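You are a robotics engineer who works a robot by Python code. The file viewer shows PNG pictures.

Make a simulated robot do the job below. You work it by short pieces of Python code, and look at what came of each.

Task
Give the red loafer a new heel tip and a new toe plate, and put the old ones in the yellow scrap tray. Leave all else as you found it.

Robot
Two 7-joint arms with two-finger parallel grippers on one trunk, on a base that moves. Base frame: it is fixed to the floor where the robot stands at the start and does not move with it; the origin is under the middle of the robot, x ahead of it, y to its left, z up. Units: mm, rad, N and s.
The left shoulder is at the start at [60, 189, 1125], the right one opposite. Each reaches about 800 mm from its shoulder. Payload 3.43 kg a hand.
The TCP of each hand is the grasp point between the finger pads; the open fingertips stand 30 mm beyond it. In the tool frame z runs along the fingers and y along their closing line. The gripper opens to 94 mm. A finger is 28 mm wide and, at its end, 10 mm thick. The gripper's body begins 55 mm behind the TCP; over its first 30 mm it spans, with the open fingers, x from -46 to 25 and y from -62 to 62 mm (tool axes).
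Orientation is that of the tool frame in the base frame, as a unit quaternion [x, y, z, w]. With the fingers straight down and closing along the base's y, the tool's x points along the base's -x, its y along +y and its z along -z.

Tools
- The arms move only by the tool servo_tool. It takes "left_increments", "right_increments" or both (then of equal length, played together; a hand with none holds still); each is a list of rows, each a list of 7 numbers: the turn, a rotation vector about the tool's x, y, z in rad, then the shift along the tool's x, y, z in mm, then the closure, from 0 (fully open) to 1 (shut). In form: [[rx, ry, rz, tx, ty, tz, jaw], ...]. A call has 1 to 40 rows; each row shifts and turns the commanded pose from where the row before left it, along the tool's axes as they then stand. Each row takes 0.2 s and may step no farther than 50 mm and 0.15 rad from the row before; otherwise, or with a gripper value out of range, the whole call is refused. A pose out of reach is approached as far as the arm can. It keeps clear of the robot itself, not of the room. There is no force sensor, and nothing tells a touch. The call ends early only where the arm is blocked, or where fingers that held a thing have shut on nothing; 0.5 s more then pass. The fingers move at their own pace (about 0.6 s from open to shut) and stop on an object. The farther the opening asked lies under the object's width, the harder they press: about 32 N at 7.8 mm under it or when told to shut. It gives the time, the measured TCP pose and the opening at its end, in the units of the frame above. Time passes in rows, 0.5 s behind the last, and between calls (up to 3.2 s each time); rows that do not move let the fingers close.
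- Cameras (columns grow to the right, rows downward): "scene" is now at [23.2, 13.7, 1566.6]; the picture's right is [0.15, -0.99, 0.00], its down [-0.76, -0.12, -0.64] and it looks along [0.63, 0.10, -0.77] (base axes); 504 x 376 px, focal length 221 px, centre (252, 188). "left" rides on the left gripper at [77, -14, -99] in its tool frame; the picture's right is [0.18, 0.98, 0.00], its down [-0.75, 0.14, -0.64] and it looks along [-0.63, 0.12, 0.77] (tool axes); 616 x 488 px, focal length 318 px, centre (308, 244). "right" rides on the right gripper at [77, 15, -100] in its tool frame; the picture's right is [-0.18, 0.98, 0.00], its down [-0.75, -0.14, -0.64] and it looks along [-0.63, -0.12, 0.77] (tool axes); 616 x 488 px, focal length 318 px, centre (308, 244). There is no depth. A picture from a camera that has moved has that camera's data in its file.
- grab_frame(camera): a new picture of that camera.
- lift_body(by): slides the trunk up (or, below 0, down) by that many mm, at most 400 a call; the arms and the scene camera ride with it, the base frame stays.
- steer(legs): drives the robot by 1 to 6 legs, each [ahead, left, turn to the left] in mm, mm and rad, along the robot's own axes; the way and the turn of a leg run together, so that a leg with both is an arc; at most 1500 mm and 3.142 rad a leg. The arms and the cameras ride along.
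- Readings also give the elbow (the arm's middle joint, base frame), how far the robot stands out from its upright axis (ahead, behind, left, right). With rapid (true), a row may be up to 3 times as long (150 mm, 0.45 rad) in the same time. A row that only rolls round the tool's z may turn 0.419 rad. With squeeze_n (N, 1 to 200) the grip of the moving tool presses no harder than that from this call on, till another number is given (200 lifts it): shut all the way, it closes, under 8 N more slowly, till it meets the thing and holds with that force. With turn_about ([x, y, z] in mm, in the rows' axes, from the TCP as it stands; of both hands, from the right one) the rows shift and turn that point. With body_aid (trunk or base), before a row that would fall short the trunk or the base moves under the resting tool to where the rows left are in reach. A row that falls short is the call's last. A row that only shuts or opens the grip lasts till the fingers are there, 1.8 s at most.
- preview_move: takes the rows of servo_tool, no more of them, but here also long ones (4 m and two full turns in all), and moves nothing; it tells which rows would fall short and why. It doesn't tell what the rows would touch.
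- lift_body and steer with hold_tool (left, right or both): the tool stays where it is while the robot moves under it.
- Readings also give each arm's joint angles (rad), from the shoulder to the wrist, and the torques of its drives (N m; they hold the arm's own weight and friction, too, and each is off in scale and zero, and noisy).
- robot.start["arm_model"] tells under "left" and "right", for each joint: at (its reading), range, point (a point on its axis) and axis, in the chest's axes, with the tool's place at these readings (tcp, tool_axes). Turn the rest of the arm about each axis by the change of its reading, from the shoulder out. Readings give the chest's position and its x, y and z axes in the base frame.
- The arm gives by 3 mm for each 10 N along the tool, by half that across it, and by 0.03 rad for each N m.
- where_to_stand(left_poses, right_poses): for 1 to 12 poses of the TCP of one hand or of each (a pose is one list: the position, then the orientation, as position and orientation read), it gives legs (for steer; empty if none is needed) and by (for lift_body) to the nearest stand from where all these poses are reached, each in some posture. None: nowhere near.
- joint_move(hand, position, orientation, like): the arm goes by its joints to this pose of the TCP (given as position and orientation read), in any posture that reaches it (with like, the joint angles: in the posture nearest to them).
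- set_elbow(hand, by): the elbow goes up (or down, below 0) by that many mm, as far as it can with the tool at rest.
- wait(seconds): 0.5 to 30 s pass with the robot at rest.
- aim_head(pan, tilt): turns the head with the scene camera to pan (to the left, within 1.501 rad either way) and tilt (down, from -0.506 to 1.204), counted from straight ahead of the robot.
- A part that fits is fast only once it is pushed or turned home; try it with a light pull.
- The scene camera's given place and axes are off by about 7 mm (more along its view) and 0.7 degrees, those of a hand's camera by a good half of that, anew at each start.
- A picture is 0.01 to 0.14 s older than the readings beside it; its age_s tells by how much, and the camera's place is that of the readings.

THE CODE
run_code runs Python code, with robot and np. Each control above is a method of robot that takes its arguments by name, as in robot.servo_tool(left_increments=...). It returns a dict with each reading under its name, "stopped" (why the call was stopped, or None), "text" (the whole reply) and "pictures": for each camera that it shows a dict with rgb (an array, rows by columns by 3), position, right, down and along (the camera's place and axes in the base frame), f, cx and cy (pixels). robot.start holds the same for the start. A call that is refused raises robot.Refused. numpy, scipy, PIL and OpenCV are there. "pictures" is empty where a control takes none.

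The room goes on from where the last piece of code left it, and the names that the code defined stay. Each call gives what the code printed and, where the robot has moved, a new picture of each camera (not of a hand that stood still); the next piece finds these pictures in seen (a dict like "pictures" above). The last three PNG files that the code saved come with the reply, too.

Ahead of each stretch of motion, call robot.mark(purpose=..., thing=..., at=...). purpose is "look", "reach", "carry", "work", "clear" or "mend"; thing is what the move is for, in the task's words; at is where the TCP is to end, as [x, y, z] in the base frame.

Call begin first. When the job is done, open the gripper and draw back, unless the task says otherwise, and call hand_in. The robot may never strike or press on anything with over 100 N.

Request:
begin()

```text
The code runs in /workdir/runs/start0.
t: 0.0
left_position: [461.4, 288.9, 1052.6]
left_orientation: [0.0, 1.0, 0.0, 0.0]
left_opening: 94.0
left_joint angles: [0.244, 0.356, 0.22, 1.611, 0.0, 0.955, -0.244]
left_joint torques: [-0.54, -13.37, -12.68, -4.26, -0.08, -0.12, 0.08]
left_elbow: [226.5, 228.8, 1387.0]
right_position: [348.2, -42.6, 1028.8]
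right_orientation: [0.0, 1.0, 0.001, 0.0]
right_opening: 94.2
right_joint angles: [-0.469, 0.141, 0.26, 2.019, 0.0, 0.721, 0.471]
right_joint torques: [0.11, -9.26, -7.22, -3.87, -0.03, -0.01, 0.01]
right_elbow: [163.4, -136.5, 1411.8]
trunk travel left (down, up): [-697.0, 293.0]
robot x, y, heading: [-0.2, 0.2, -0.0]
stands out: [508.0, 259.0, 351.0, 276.0]
chest position: [1.4, 0.4, 1124.5]
chest axes: [[1.0, 0.0, -0.0013], [0.0, 1.0, -0.0006], [0.0013, 0.0006, 1.0]]
head pan, tilt: [0.155, 0.876]
at 0 s; pictures: scene, right, left
```

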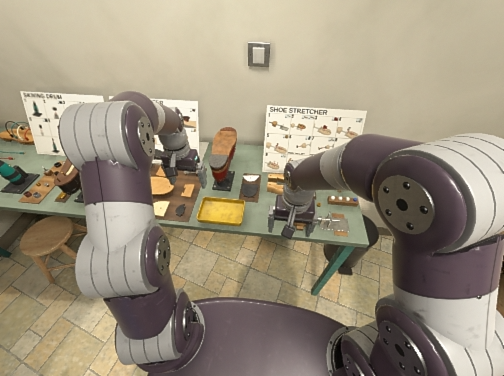

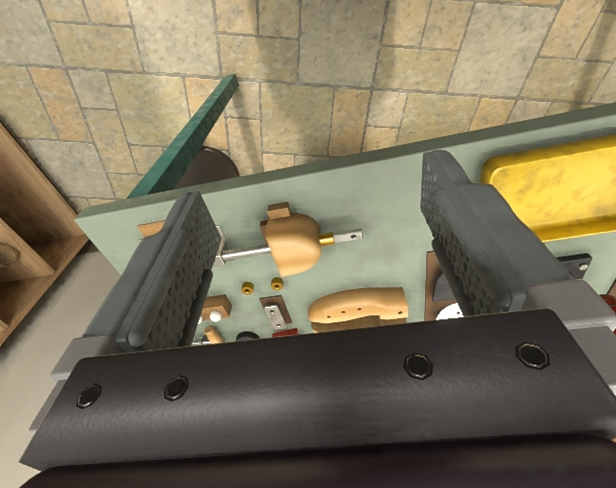

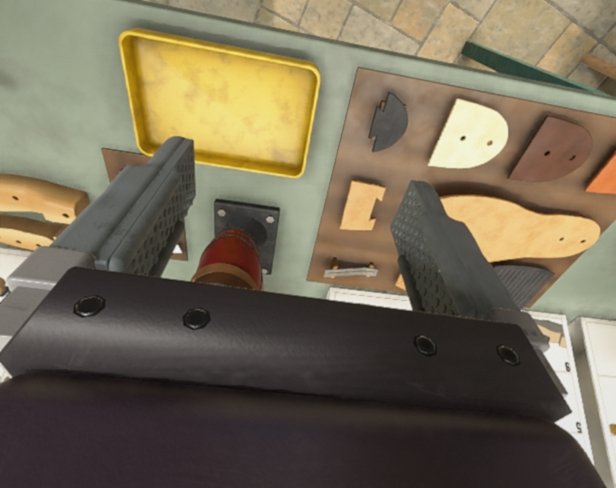

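```python
from PIL import Image
import json
print(robot.start.keys())
p=robot.start['pictures']
for k,v in p.items():
    print(k,{a:(b if a!='rgb' else b.shape) for a,b in v.items()})
def up(rgb,box,s,name):
    im=Image.fromarray(rgb).crop(box); im=im.resize((int(im.width*s),int(im.height*s)),Image.LANCZOS); im.save(name)
up(p['scene']['rgb'],(130,80,380,250),5,'a.png')
up(p['left']['rgb'],(280,30,616,330),4,'b.png')
print(json.dumps(robot.start['arm_model'],default=lambda o:o.tolist()))
```

```text
dict_keys(['stopped', 'text', 't', 'left_position', 'left_orientation', 'left_opening', 'left_joint angles', 'left_joint torques', 'left_elbow', 'right_position', 'right_orientation', 'right_opening', 'right_joint angles', 'right_joint torques', 'right_elbow', 'trunk travel left (down, up)', 'robot x, y, heading', 'stands out', 'chest position', 'chest axes', 'head pan, tilt', 'pictures', 'arm_model'])
scene {'position': array([  23.2,   13.7, 1566.6]), 'right': array([ 1.547e-01, -9.880e-01,  4.000e-04]), 'down': array([-0.7595, -0.1192, -0.6395]), 'along': array([ 0.6319,  0.0986, -0.7688]), 'f': 221.0, 'cx': 252.0, 'cy': 188.0, 'age_s': 0.03, 'rgb': (376, 504, 3)}
right {'position': array([ 270.4,  -28.9, 1128.2]), 'right': array([ 1.839e-01,  9.829e-01, -7.000e-04]), 'down': array([ 0.7542, -0.1407,  0.6413]), 'along': array([ 0.6303, -0.1185, -0.7672]), 'f': 318.2, 'cx': 308.0, 'cy': 244.0, 'age_s': 0.053, 'rgb': (488, 616, 3)}
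left {'position': array([ 385.5,  274.8, 1153.4]), 'right': array([-0.1829,  0.9831,  0.0018]), 'down': array([0.7539, 0.139 , 0.6421]), 'along': array([ 0.6311,  0.1188, -0.7665]), 'f': 318.2, 'cx': 308.0, 'cy': 244.0, 'age_s': 0.041, 'rgb': (488, 616, 3)}
{"left": {"at": [0.24365, 0.35552, 0.21939, 1.61129, 0.00017, 0.95504, -0.24382], "range": [[-2.25147, 2.25147], [-0.31416, 2.70526], [-0.45379, 1.65806], [0.03491, 2.56563], [-2.86234, 2.86234], [-2.00713, 0.95993], [-3.00197, 3.00197]], "point": [[58.6, 188.2, -99.4], [58.5, 188.1, 0.6], [111.9, 201.3, 149.5], [223.8, 229.1, 264.1], [311.8, 251.0, 242.5], [457.7, 287.3, 136.6], [457.8, 287.4, 66.6]], "axis": [[-0.0013, -0.0006, 1.0], [-0.2412, 0.9705, 0.0003], [-0.2412, 0.9705, 0.0003], [-0.2412, 0.9705, 0.0003], [-0.7932, -0.1973, 0.5761], [-0.2413, 0.9704, 0.0002], [-0.0016, -0.0006, 1.0]], "slides": [false, false, false, false, false, false, false], "tcp": [458.0, 287.4, -68.4], "tool_axes": [[-1.0, 0.0, -0.0016], [0.0, 1.0, 0.0006], [0.0016, 0.0006, -1.0]]}, "right": {"at": [-0.47037, 0.14137, 0.25988, 2.0197, -0.00035, 0.72012, 0.47054], "range": [[-2.25147, 2.25147], [-0.31416, 2.70526], [-0.45379, 1.65806], [0.03491, 2.56563], [-2.86234, 2.86234], [-2.00713, 0.95993], [-3.00197, 3.00197]], "point": [[58.6, -189.5, -99.6], [58.5, -189.6, 0.4], [78.2, -179.5, 157.6], [161.8, -137.0, 290.3], [235.9, -99.3, 248.3], [344.3, -44.2, 110.3], [344.5, -44.2, 40.3]], "axis": [[0.0013, 0.0006, -1.0], [-0.4532, 0.8914, 0.0], [-0.4532, 0.8914, 0.0], [-0.4532, 0.8914, 0.0], [0.5892, 0.2995, -0.7504], [-0.4534, 0.8913, -0.0002], [0.0019, 0.0007, -1.0]], "slides": [false, false, false, false, false, false, false], "tcp": [344.7, -44.1, -94.7], "tool_axes": [[-1.0, 0.0, -0.0019], [0.0, 1.0, 0.0007], [0.0019, 0.0007, -1.0]]}}
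at 0 s; pictures: a.png, b.png
```

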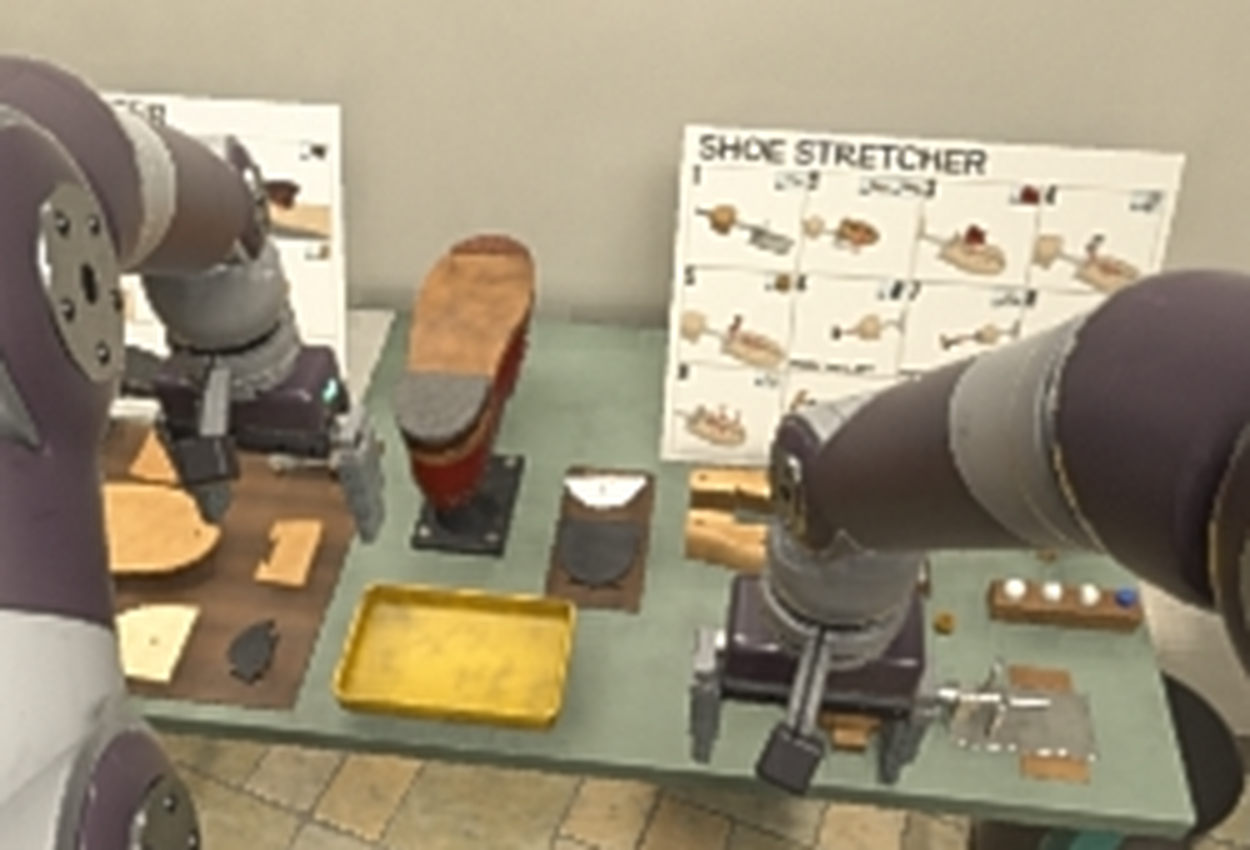

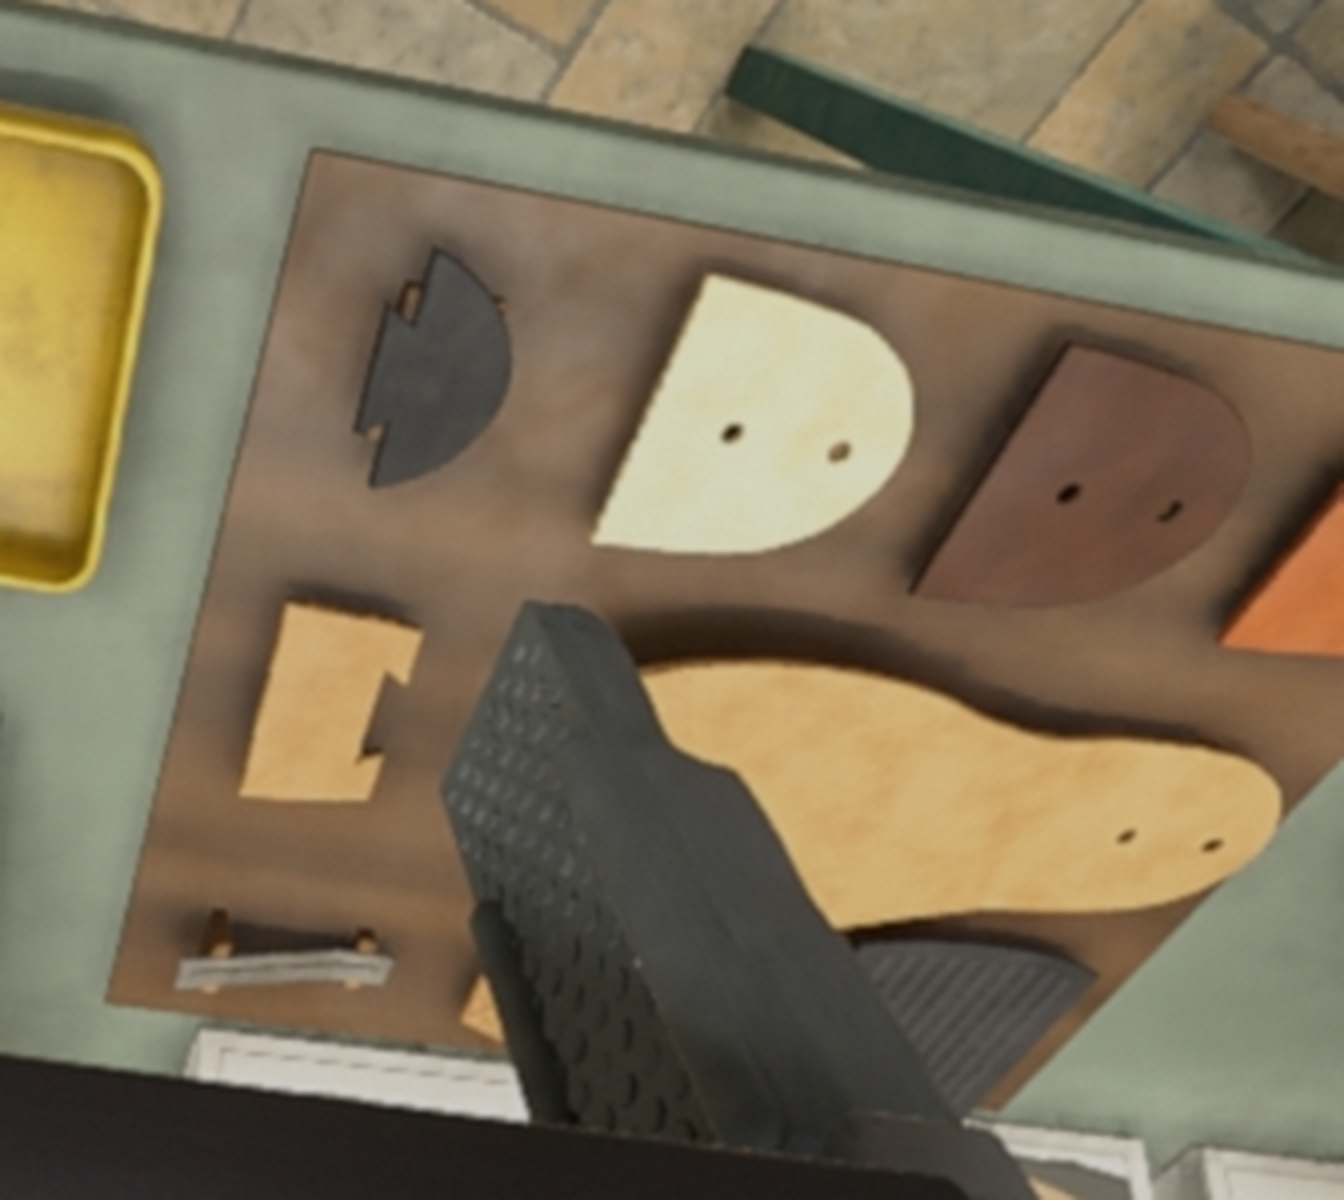

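```python
from scipy.spatial.transform import Rotation as Rot
import cv2
def ray(c,u,v):
    d=np.array(c['along'])+np.array(c['right'])*(u-c['cx'])/c['f']+np.array(c['down'])*(v-c['cy'])/c['f']
    return np.array(c['position'],float), d/np.linalg.norm(d)
def onz(c,u,v,z):
    o,d=ray(c,u,v); return o+d*(z-o[2])/d[2]
def proj(c,P):
    d=np.array(P,float)-c['position']
    z=d@c['along']
    return np.stack([c['cx']+c['f']*(d@c['right'])/z, c['cy']+c['f']*(d@c['down'])/z],-1)
def tri(*obs):
    A=np.zeros((3,3));b=np.zeros(3);rs=[]
    for c,u,v in obs:
        o,d=ray(c,u,v);M=np.eye(3)-np.outer(d,d);A+=M;b+=M@o;rs.append((o,M))
    P=np.linalg.solve(A,b)
    return P.round(1),[round(float(np.linalg.norm(M@(P-o))),1) for o,M in rs]
from PIL import ImageDraw
def upg(rgb,box,s,name,step=10,pts=None):
    im=Image.fromarray(rgb).crop(box); im=im.resize((int(im.width*s),int(im.height*s)),Image.BICUBIC)
    d=ImageDraw.Draw(im)
    for x in range((box[0]//step+1)*step,box[2],step):
        X=(x-box[0])*s; d.line([(X,0),(X,8)],fill=(255,0,0)); d.text((X+2,8),str(x),fill=(255,0,255))
    for y in range((box[1]//step+1)*step,box[3],step):
        Y=(y-box[1])*s; d.line([(0,Y),(8,Y)],fill=(255,0,0)); d.text((10,Y-5),str(y),fill=(255,0,255))
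    if pts is not None:
        for (u,v) in pts:
            X=(u-box[0])*s;Y=(v-box[1])*s
            d.ellipse([X-1.5,Y-1.5,X+1.5,Y+1.5],fill=(0,255,255))
    im.save(name)
S0,L0,R0=p['scene'],p['left'],p['right']
upg(S0['rgb'],(185,115,285,235),10,'a.png')
upg(L0['rgb'],(90,20,340,300),4,'b.png',20)
upg(R0['rgb'],(400,120,616,340),5,'c.png',20)
```

```text
at 0 s; pictures: a.png, b.png, c.png
```

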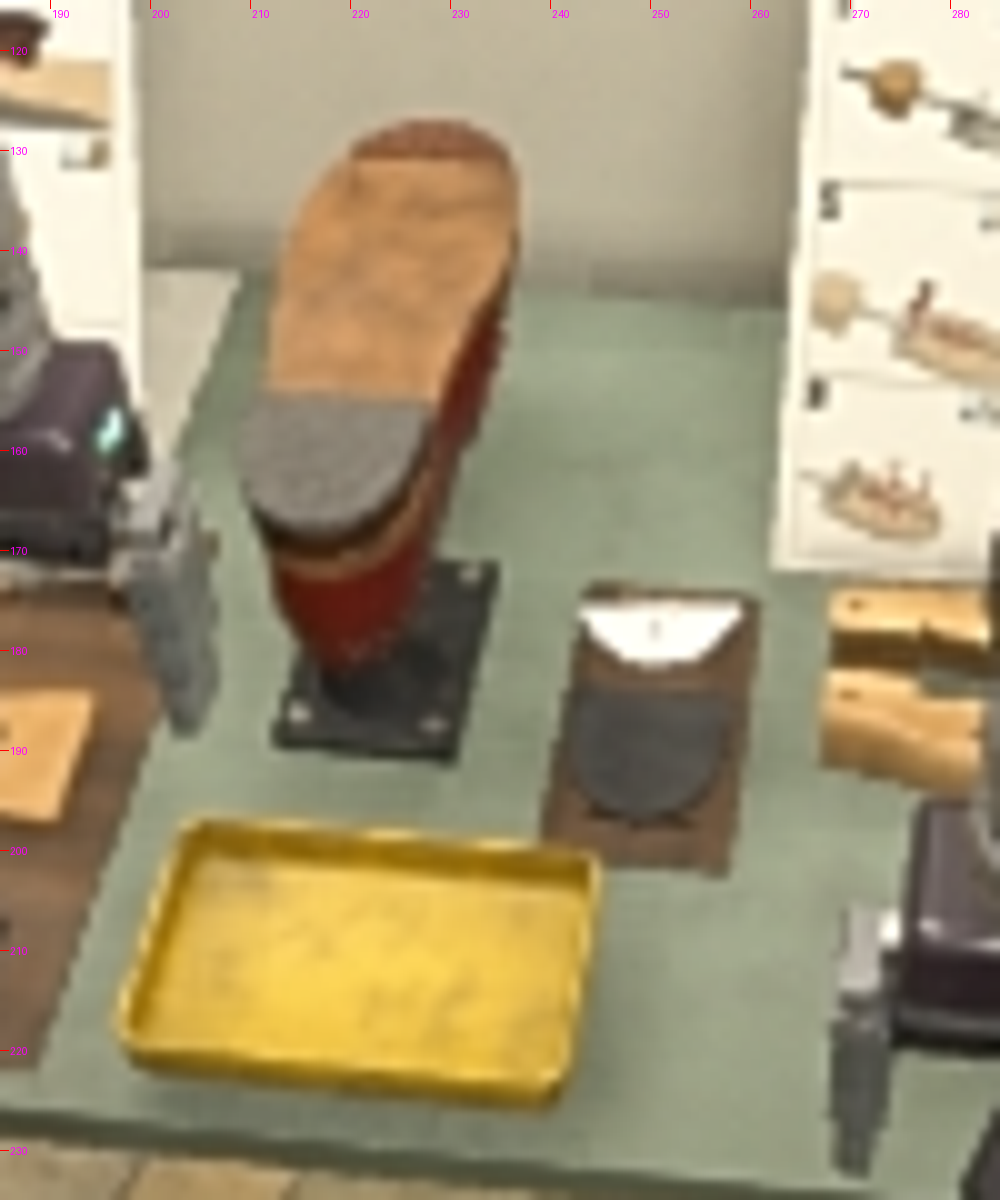

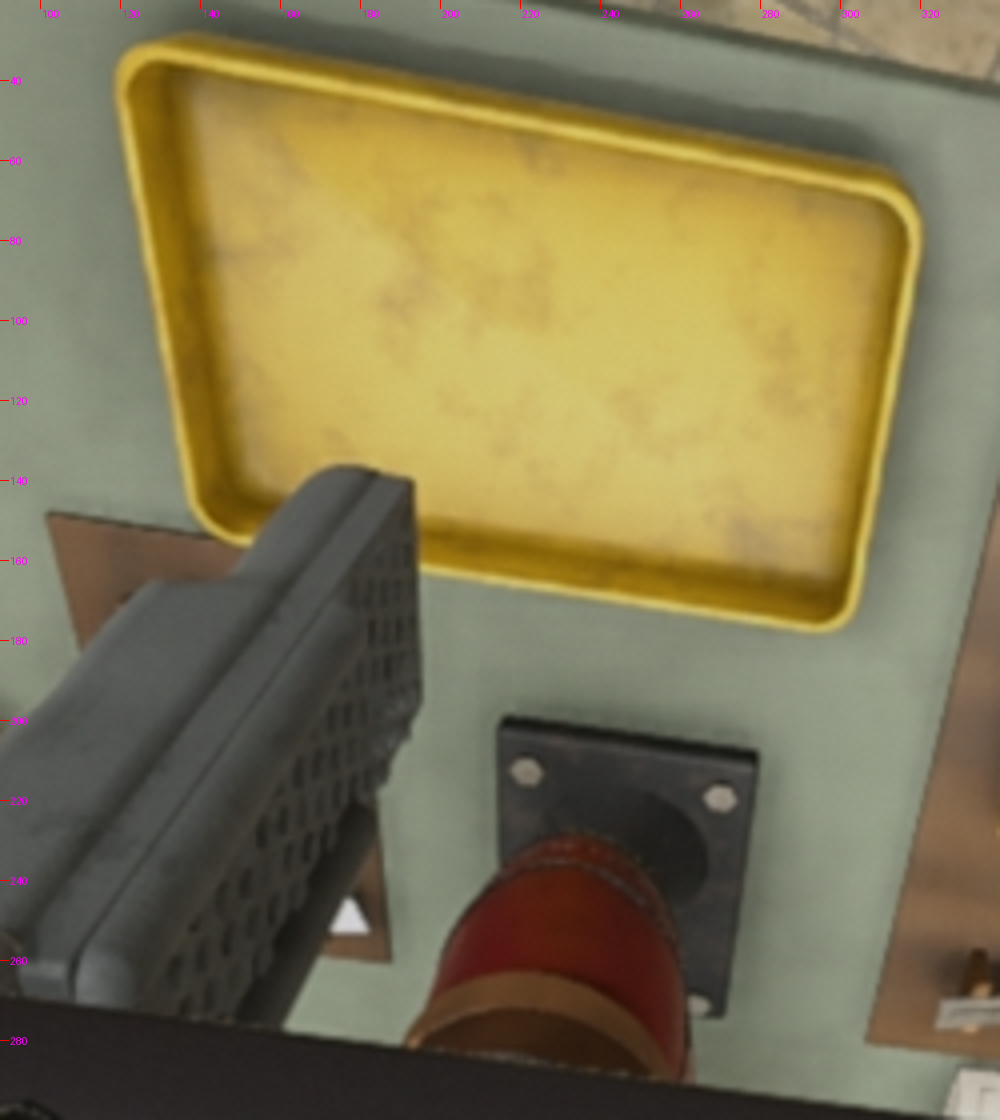

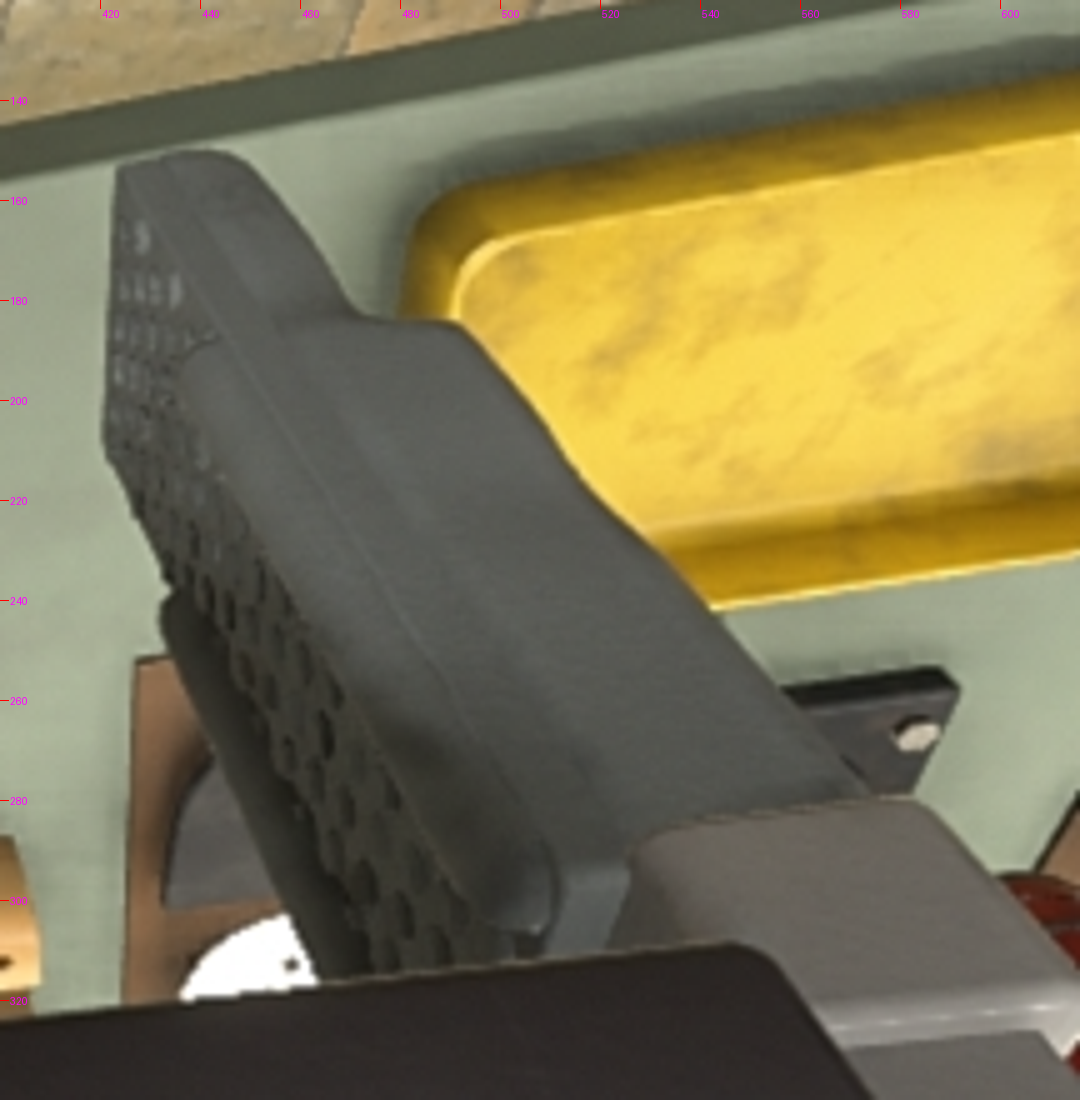

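```python
print('bolt NL',tri((S0,214.9,186.3),(L0,270,219.3),(R0,583.3,267)), tri((L0,270,219.3),(R0,583.3,267)))
print('bolt NR',tri((S0,228.3,187.3),(L0,221.5,212.7)))
print('mat NR',tri((S0,257.8,202.8),(L0,102,148.3),(R0,427,252)),tri((L0,102,148.3),(R0,427,252)))
print('mat FL',tri((S0,243.3,173.3),(L0,187.7,260.3)))
print('plate L',tri((S0,242.8,175.3),(L0,182,253)))
```

```text
bolt NL (array([619.6, 270.9, 827.9]), [3.7, 2.3, 1.4]) (array([621.7, 271.2, 828.3]), [0.4, 0.4])
bolt NR (array([621.8, 211.5, 826.7]), [2.0, 2.0])
mat NR (array([571.7,  74.6, 810.1]), [2.5, 0.7, 2.0]) (array([572.6,  74.9, 810.9]), [0.7, 0.7])
mat FL (array([719.6, 163.4, 820.1]), [0.9, 0.9])
plate L (array([694.9, 160.8, 832.7]), [0.7, 0.7])
at 0 s; pictures: none, as the robot has not moved
```

```python
for z in (980,1000,1020,1040,1060):
    print(z,[onz(S0,*q,z).round(0) for q in [(209.5,154.3),(228,155.5),(217,168.5),(220,130.5),(235.5,131.7),(229,127)]])
for q in [(203.5,197),(245.3,200),(240.5,224.5),(196.5,220)]: print('tray',onz(S0,*q,835).round(0))
for q in [(242.8,175.3),(259.5,175.7),(251,181.5),(242.5,183.5),(258,184.5),(249,196.5)]: print('new',onz(S0,*q,830).round(0))
print(onz(S0,262,172,815),onz(S0,262,146,815), onz(S0,250,231,815))
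```

```text
980 [array([651., 282., 980.]), array([655., 208., 980.]), array([578., 232., 980.]), array([809., 279., 980.]), array([811., 210., 980.]), array([841., 246., 980.])]
1000 [array([ 629.,  273., 1000.]), array([ 633.,  201., 1000.]), array([ 560.,  225., 1000.]), array([ 782.,  270., 1000.]), array([ 784.,  203., 1000.]), array([ 813.,  238., 1000.])]
1020 [array([ 608.,  263., 1020.]), array([ 612.,  195., 1020.]), array([ 541.,  217., 1020.]), array([ 755.,  261., 1020.]), array([ 757.,  197., 1020.]), array([ 785.,  230., 1020.])]
1040 [array([ 586.,  254., 1040.]), array([ 590.,  188., 1040.]), array([ 522.,  210., 1040.]), array([ 729.,  252., 1040.]), array([ 730.,  190., 1040.]), array([ 757.,  222., 1040.])]
1060 [array([ 565.,  245., 1060.]), array([ 569.,  181., 1060.]), array([ 503.,  203., 1060.]), array([ 702.,  243., 1060.]), array([ 704.,  183., 1060.]), array([ 729.,  214., 1060.])]
tray [545. 300. 835.]
tray [557. 125. 835.]
tray [440. 123. 835.]
tray [433. 293. 835.]
new [696. 161. 830.]
new [706.  86. 830.]
new [665. 118. 830.]
new [648. 154. 830.]
new [652.  85. 830.]
new [581. 113. 830.]
[745.05068868  78.74375608 815.        ] [932.71650804 102.58882271 815.        ] [429.38300836  84.67408615 815.        ]
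at 0 s; pictures: none, as the robot has not moved
```

```python
def Rz(a): return Rot.from_euler('z',a,degrees=True)
Rdown=Rot.from_quat([0,1,0,0])
def ori(yaw=0,tilt=0):
    # tilt>0: fingers point forward (+x before yaw)
    return Rz(yaw)*Rot.from_euler('y',-tilt,degrees=True)*Rdown
def pose(P,R): return list(map(float,P))+list(map(float,R.as_quat()))
ps=[pose((600,241,1010),ori(0)),pose((600,241,1090),ori(0)),pose((830,241,1000),ori(90)),pose((830,241,1060),ori(90)),pose((490,210,870),ori(0)),pose((615,118,850),ori(0)),pose((685,120,850),ori(-90))]
r=robot.where_to_stand(left_poses=ps); print(r['text'] if r else r)
print('leg',onz(L0,464,50,0),onz(R0,235,78,0), 'stool',onz(L0,558,58,0), onz(S0,50,282,0), onz(S0,314,292,0))
print('table edge',onz(L0,300,36,815),onz(L0,600,97,815),onz(R0,300,177,815))
```

```text
legs: [[375.0, -75.0, 0.0]]
by: 100.0
leg [467.03349527 789.18006943   0.        ] [ 469.757151   -306.02643239    0.        ] stool [ 432.74967919 1093.96103257    0.        ] [ 275.16133093 1444.56257752    0.        ] [ 488.78547718 -330.00324433    0.        ]
table edge [426.26169451 275.71922655 815.        ] [422.15487536 579.80814305 815.        ] [432.47293835 -68.33085058 815.        ]
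at 0 s; pictures: scene
```

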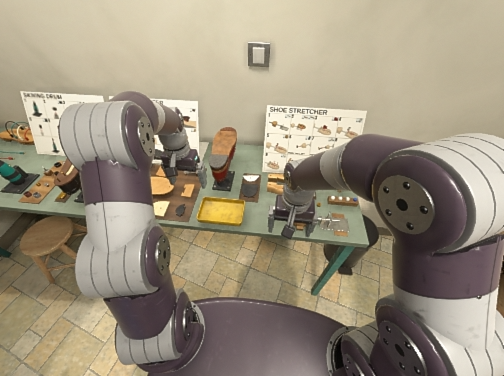

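```python
from scipy.optimize import least_squares
AM=robot.start['arm_model']
def fk(hand,q,allpts=False):
    m=AM[hand]; R=np.eye(3); t=np.zeros(3); pts=[]
    for i in range(7):
        a=np.array(m['axis'][i]);a/=np.linalg.norm(a);pt=np.array(m['point'][i])
        pts.append(R@pt+t)
        Ri=Rot.from_rotvec(a*(q[i]-m['at'][i])).as_matrix()
        t=R@(pt-Ri@pt)+t; R=R@Ri
    P=R@np.array(m['tcp'])+t; A=R@np.array(m['tool_axes']).T
    return (P,A,pts) if allpts else (P,A)
def ik(hand,P,R,chest,q0):
    m=AM[hand]; lo,hi=np.array(m['range']).T
    def f(q):
        p_,A=fk(hand,q)
        return np.r_[p_+chest-P, 300*(Rot.from_matrix(A)*R.inv()).as_rotvec(), 0.3*(q-q0)]
    s=least_squares(f,np.clip(q0,lo+1e-3,hi-1e-3),bounds=(lo,hi))
    return s.x.round(2), round(float(np.linalg.norm(s.fun[:6])),1)
q0=np.array(robot.start['left_joint angles'])
T=[((600,241,1010),0),((600,241,1120),0),((830,241,1000),90),((830,241,1070),90),((830,241,1000),-90),((830,241,1000),0),((490,210,860),0),((615,118,845),0),((685,120,845),-90),((685,120,845),90),((685,120,845),170)]
for ch in [(280,30,1124+200),(300,30,1124+230),(320,30,1124+200)]:
    print(ch)
    for P,y in T:
        qq=q0.copy(); qq[6]=np.radians(y)
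        print('  ',P,y,ik('left',np.array(P),ori(y),np.array(ch),qq))
for z in (1050,1100,1150): print(onz(S0,199,101,z),onz(S0,267,105,z))
```

```text
(280, 30, 1324)
   (600, 241, 1010) 0 (array([ 0.09,  0.46,  0.79,  1.91, -0.05, -0.01, -0.04]), 0.0)
   (600, 241, 1120) 0 (array([ 0.09,  0.14,  0.6 ,  2.13,  0.  ,  0.28, -0.09]), 0.0)
   (830, 241, 1000) 90 (array([0.05, 1.08, 0.26, 1.16, 0.  , 0.64, 1.52]), 0.0)
   (830, 241, 1070) 90 (array([0.05, 0.91, 0.25, 1.25, 0.  , 0.73, 1.52]), 0.0)
   (830, 241, 1000) -90 (array([ 0.05,  1.08,  0.26,  1.16,  0.  ,  0.64, -1.62]), 0.0)
   (830, 241, 1000) 0 (array([ 0.05,  1.08,  0.26,  1.16,  0.  ,  0.64, -0.05]), 0.0)
   (490, 210, 860) 0 (array([-0.05,  0.91,  1.14,  1.59, -0.  , -0.5 ,  0.06]), 0.0)
   (615, 118, 845) 0 (array([-0.35,  1.11,  0.72,  1.42, -0.01, -0.1 ,  0.36]), 0.0)
   (685, 120, 845) -90 (array([-0.28,  1.22,  0.54,  1.28,  0.01,  0.1 , -1.3 ]), 0.0)
   (685, 120, 845) 90 (array([-0.28,  1.22,  0.54,  1.28,  0.01,  0.1 ,  1.84]), 0.0)
   (685, 120, 845) 170 (array([-0.28,  1.58, -0.21,  1.75,  0.24,  0.01,  3.  ]), 0.8)
(300, 30, 1354)
   (600, 241, 1010) 0 (array([ 0.09,  0.51,  0.88,  1.87, -0.  , -0.12, -0.09]), 0.0)
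   (600, 241, 1120) 0 (array([ 0.09,  0.17,  0.69,  2.14,  0.  ,  0.14, -0.1 ]), 0.0)
   (830, 241, 1000) 90 (array([0.05, 1.1 , 0.31, 1.2 , 0.  , 0.54, 1.52]), 0.0)
   (830, 241, 1070) 90 (array([0.05, 0.91, 0.31, 1.3 , 0.  , 0.62, 1.52]), 0.0)
   (830, 241, 1000) -90 (array([ 0.05,  1.1 ,  0.31,  1.2 ,  0.  ,  0.54, -1.62]), 0.0)
   (830, 241, 1000) 0 (array([ 0.05,  1.1 ,  0.31,  1.2 ,  0.  ,  0.54, -0.05]), 0.0)
   (490, 210, 860) 0 (array([-0.06,  1.05,  1.15,  1.5 , -0.  , -0.56,  0.06]), 0.0)
   (615, 118, 845) 0 (array([-0.37,  1.2 ,  0.73,  1.36, -0.01, -0.16,  0.38]), 0.0)
   (685, 120, 845) -90 (array([-0.29,  1.31,  0.54,  1.26,  0.03,  0.04, -1.31]), 0.0)
   (685, 120, 845) 90 (array([-0.29,  1.31,  0.54,  1.26,  0.03,  0.04,  1.83]), 0.0)
   (685, 120, 845) 170 (array([-0.29,  1.38,  0.38,  1.38,  0.26,  0.  ,  3.  ]), 0.0)
(320, 30, 1324)
   (600, 241, 1010) 0 (array([ 0.1 ,  0.37,  0.89,  1.99, -0.  , -0.12, -0.1 ]), 0.0)
   (600, 241, 1120) 0 (array([ 0.1 ,  0.05,  0.65,  2.25,  0.  ,  0.2 , -0.11]), 0.0)
   (830, 241, 1000) 90 (array([0.05, 0.95, 0.37, 1.33, 0.  , 0.5 , 1.52]), 0.0)
   (830, 241, 1070) 90 (array([0.05, 0.77, 0.34, 1.42, 0.  , 0.61, 1.52]), 0.0)
   (830, 241, 1000) -90 (array([ 0.05,  0.95,  0.37,  1.33,  0.  ,  0.5 , -1.62]), 0.0)
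   (830, 241, 1000) 0 (array([ 0.05,  0.95,  0.37,  1.33,  0.  ,  0.5 , -0.05]), 0.0)
   (490, 210, 860) 0 (array([-0.07,  0.9 ,  1.26,  1.59, -0.  , -0.61,  0.08]), 0.0)
   (615, 118, 845) 0 (array([-0.4 ,  1.06,  0.82,  1.47, -0.01, -0.21,  0.41]), 0.0)
   (685, 120, 845) -90 (array([-0.31,  1.17,  0.59,  1.41, -0.03, -0.03, -1.23]), 0.0)
   (685, 120, 845) 90 (array([-0.31,  1.17,  0.59,  1.41, -0.03, -0.03,  1.92]), 0.0)
   (685, 120, 845) 170 (array([-0.31,  1.11,  0.73,  1.3 ,  0.28,  0.  ,  3.  ]), 0.0)
[ 916.04320239  395.76147546 1050.        ] [ 929.78556552   88.27647104 1050.        ]
[ 829.62787115  358.78301288 1100.        ] [ 842.04015655   81.05846184 1100.        ]
[ 743.21253991  321.80455029 1150.        ] [ 754.29474757   73.84045264 1150.        ]
at 0 s; pictures: none, as the robot has not moved
```

```python
robot.mark(purpose="reach",thing="old heel tip of the red loafer",at=[751,319,1252])
r=robot.lift_body(by=200); print(r['stopped'], r['left_position'], r['right_position'])
r=robot.steer(legs=[[290,30,0]]); print(r['text'])
last=r
```

```text
None [462.0, 289.3, 1253.8] [347.9, -42.7, 1228.3]
t: 5.8
left_position: [750.9, 318.8, 1254.3]
left_orientation: [0.0, 1.0, -0.001, 0.0]
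left_opening: 94.0
left_joint angles: [0.243, 0.356, 0.216, 1.611, 0.0, 0.958, -0.244]
left_joint torques: [0.11, -13.65, -12.18, -3.87, -0.09, -0.15, 0.05]
left_elbow: [515.4, 257.1, 1588.2]
right_position: [637.9, -13.4, 1227.2]
right_orientation: [0.0, 1.0, 0.0, -0.001]
right_opening: 94.2
right_joint angles: [-0.471, 0.141, 0.255, 2.025, 0.0, 0.721, 0.471]
right_joint torques: [-0.34, -9.25, -7.26, -3.87, -0.06, -0.04, 0.02]
right_elbow: [454.3, -105.1, 1613.9]
trunk travel left (down, up): [-896.0, 94.0]
robot x, y, heading: [292.5, 25.6, -0.003]
stands out: [510.0, 250.0, 351.0, 276.0]
chest position: [292.7, 29.6, 1323.6]
chest axes: [[1.0, 0.0, -0.002], [0.0, 1.0, -0.0007], [0.002, 0.0007, 1.0]]
head pan, tilt: [0.155, 0.876]
at 6 s; pictures: scene, right, left
```

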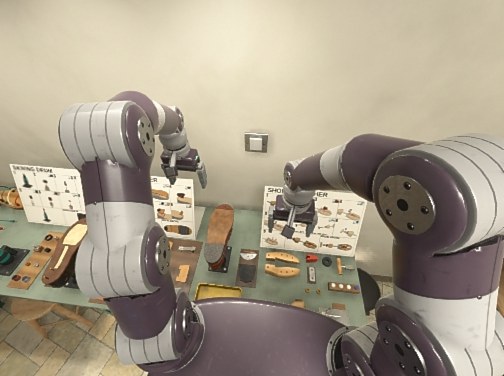

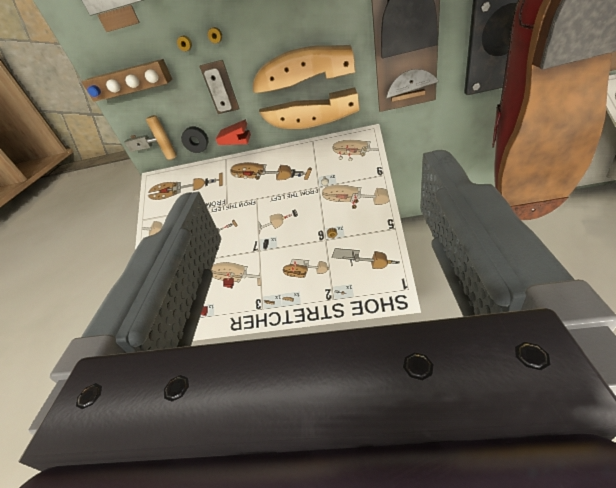

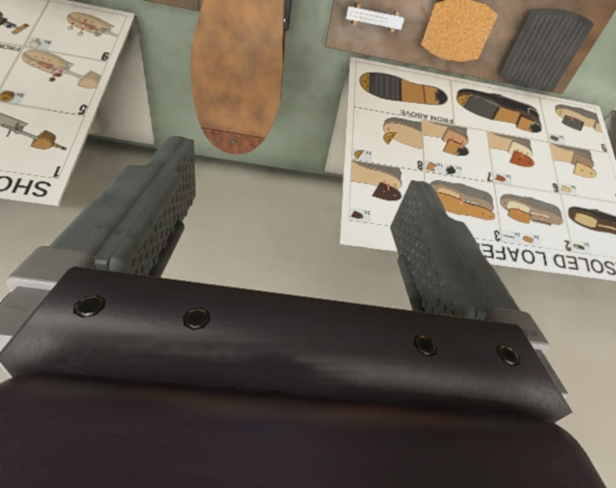

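```python
S1,L1,R1=seen['scene'],seen['left'],seen['right']
for c in (S1,L1,R1): print(c['position'],c['right'],c['down'],c['along'])
upg(R1['rgb'],(360,0,460,120),10,'a.png')
upg(R1['rgb'],(460,0,616,235),5.5,'b.png',20)
upg(L1['rgb'],(180,80,300,170),10,'c.png')
```

```text
[ 314.3   42.9 1766.1] [ 1.546e-01 -9.880e-01  4.000e-04] [-0.7599 -0.1191 -0.6391] [ 0.6314  0.0985 -0.7692]
[ 677.6  303.4 1353.3] [-1.837e-01  9.829e-01 -2.000e-04] [0.7547 0.1412 0.6407] [ 0.6298  0.1176 -0.7678]
[5.6080e+02 2.0000e-01 1.3277e+03] [ 0.185   0.9827 -0.0013] [ 0.7546 -0.1412  0.6408] [ 0.6296 -0.1196 -0.7677]
at 6 s; pictures: a.png, b.png, c.png
```

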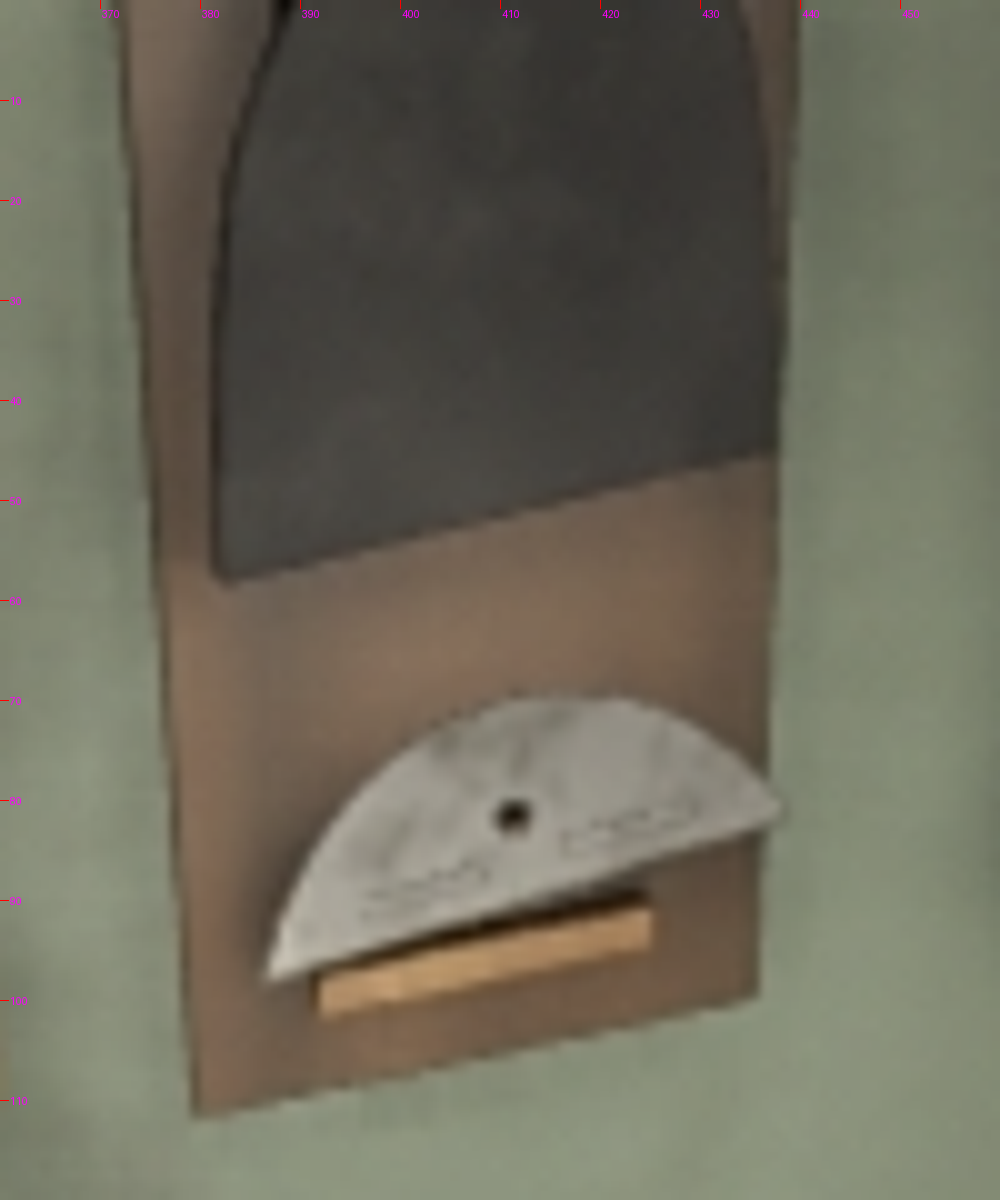

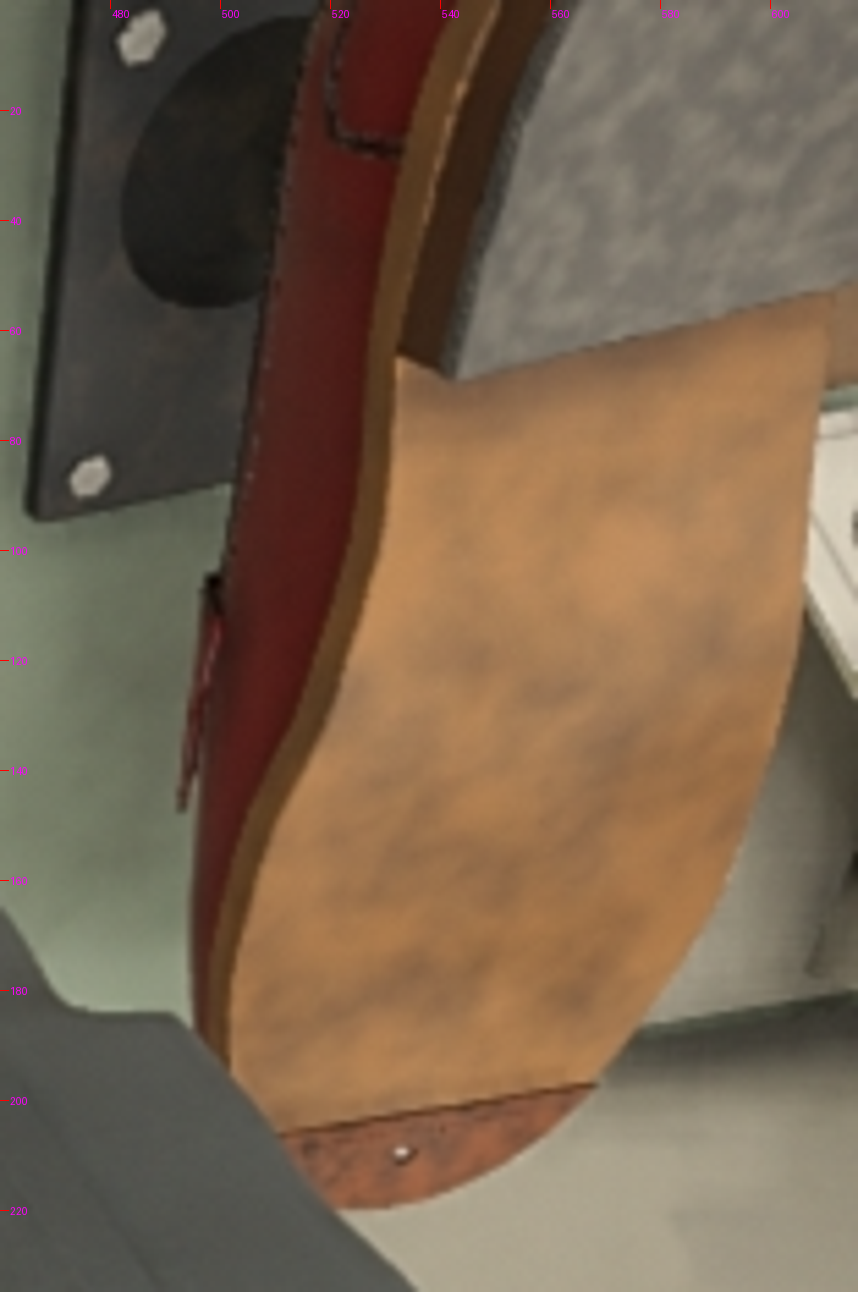

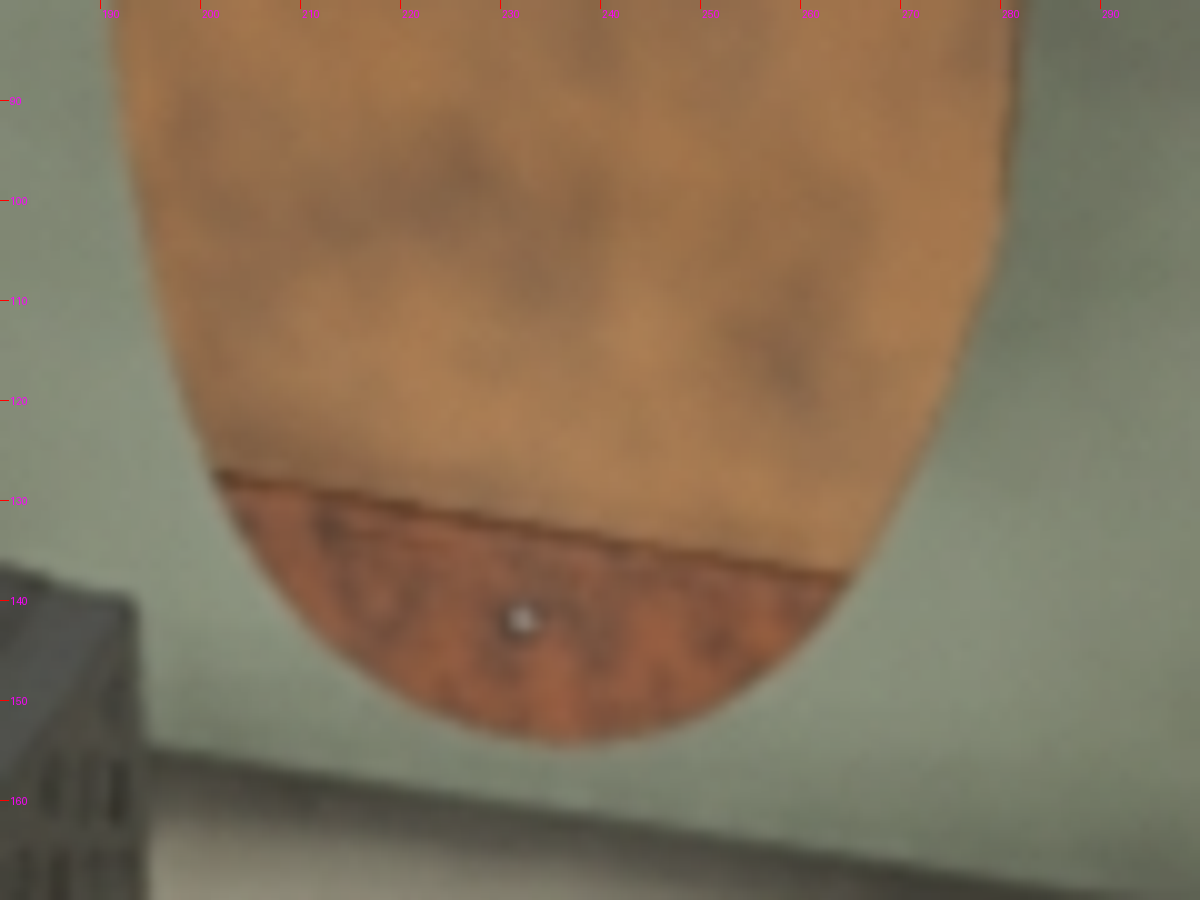

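```python
for i in range(3):
    g=robot.grab_frame(camera='left'); c=g['pictures']['left']
    print(g.keys() if i==0 else '', c['position'],c['right'],c['down'],c['along'])
print(g['text'])
print('stud',tri((L1,232.2,141.8),(R1,533,209.5)))
print('toe L corner',tri((L1,265,137.8),(R1,569,197.2)))
upg(S1['rgb'],(185,195,285,305),10,'a.png')
upg(L1['rgb'],(130,120,230,280),7,'b.png')
upg(L1['rgb'],(370,165,470,325),7,'c.png')
```

```text
dict_keys(['stopped', 'text', 'taken', 'pictures']) [ 677.6  303.4 1353.3] [-1.837e-01  9.829e-01 -2.000e-04] [0.7547 0.1412 0.6407] [ 0.6298  0.1176 -0.7678]
 [ 677.6  303.4 1353.3] [-1.837e-01  9.829e-01 -2.000e-04] [0.7547 0.1412 0.6407] [ 0.6298  0.1176 -0.7678]
 [ 677.6  303.4 1353.3] [-1.837e-01  9.829e-01 -2.000e-04] [0.7547 0.1412 0.6407] [ 0.6298  0.1176 -0.7678]
taken
stud (array([840.2, 242.4, 984. ]), [0.9, 0.9])
toe L corner (array([827.5, 280.4, 985.7]), [0.9, 0.9])
at 6 s; pictures: a.png, b.png, c.png
```

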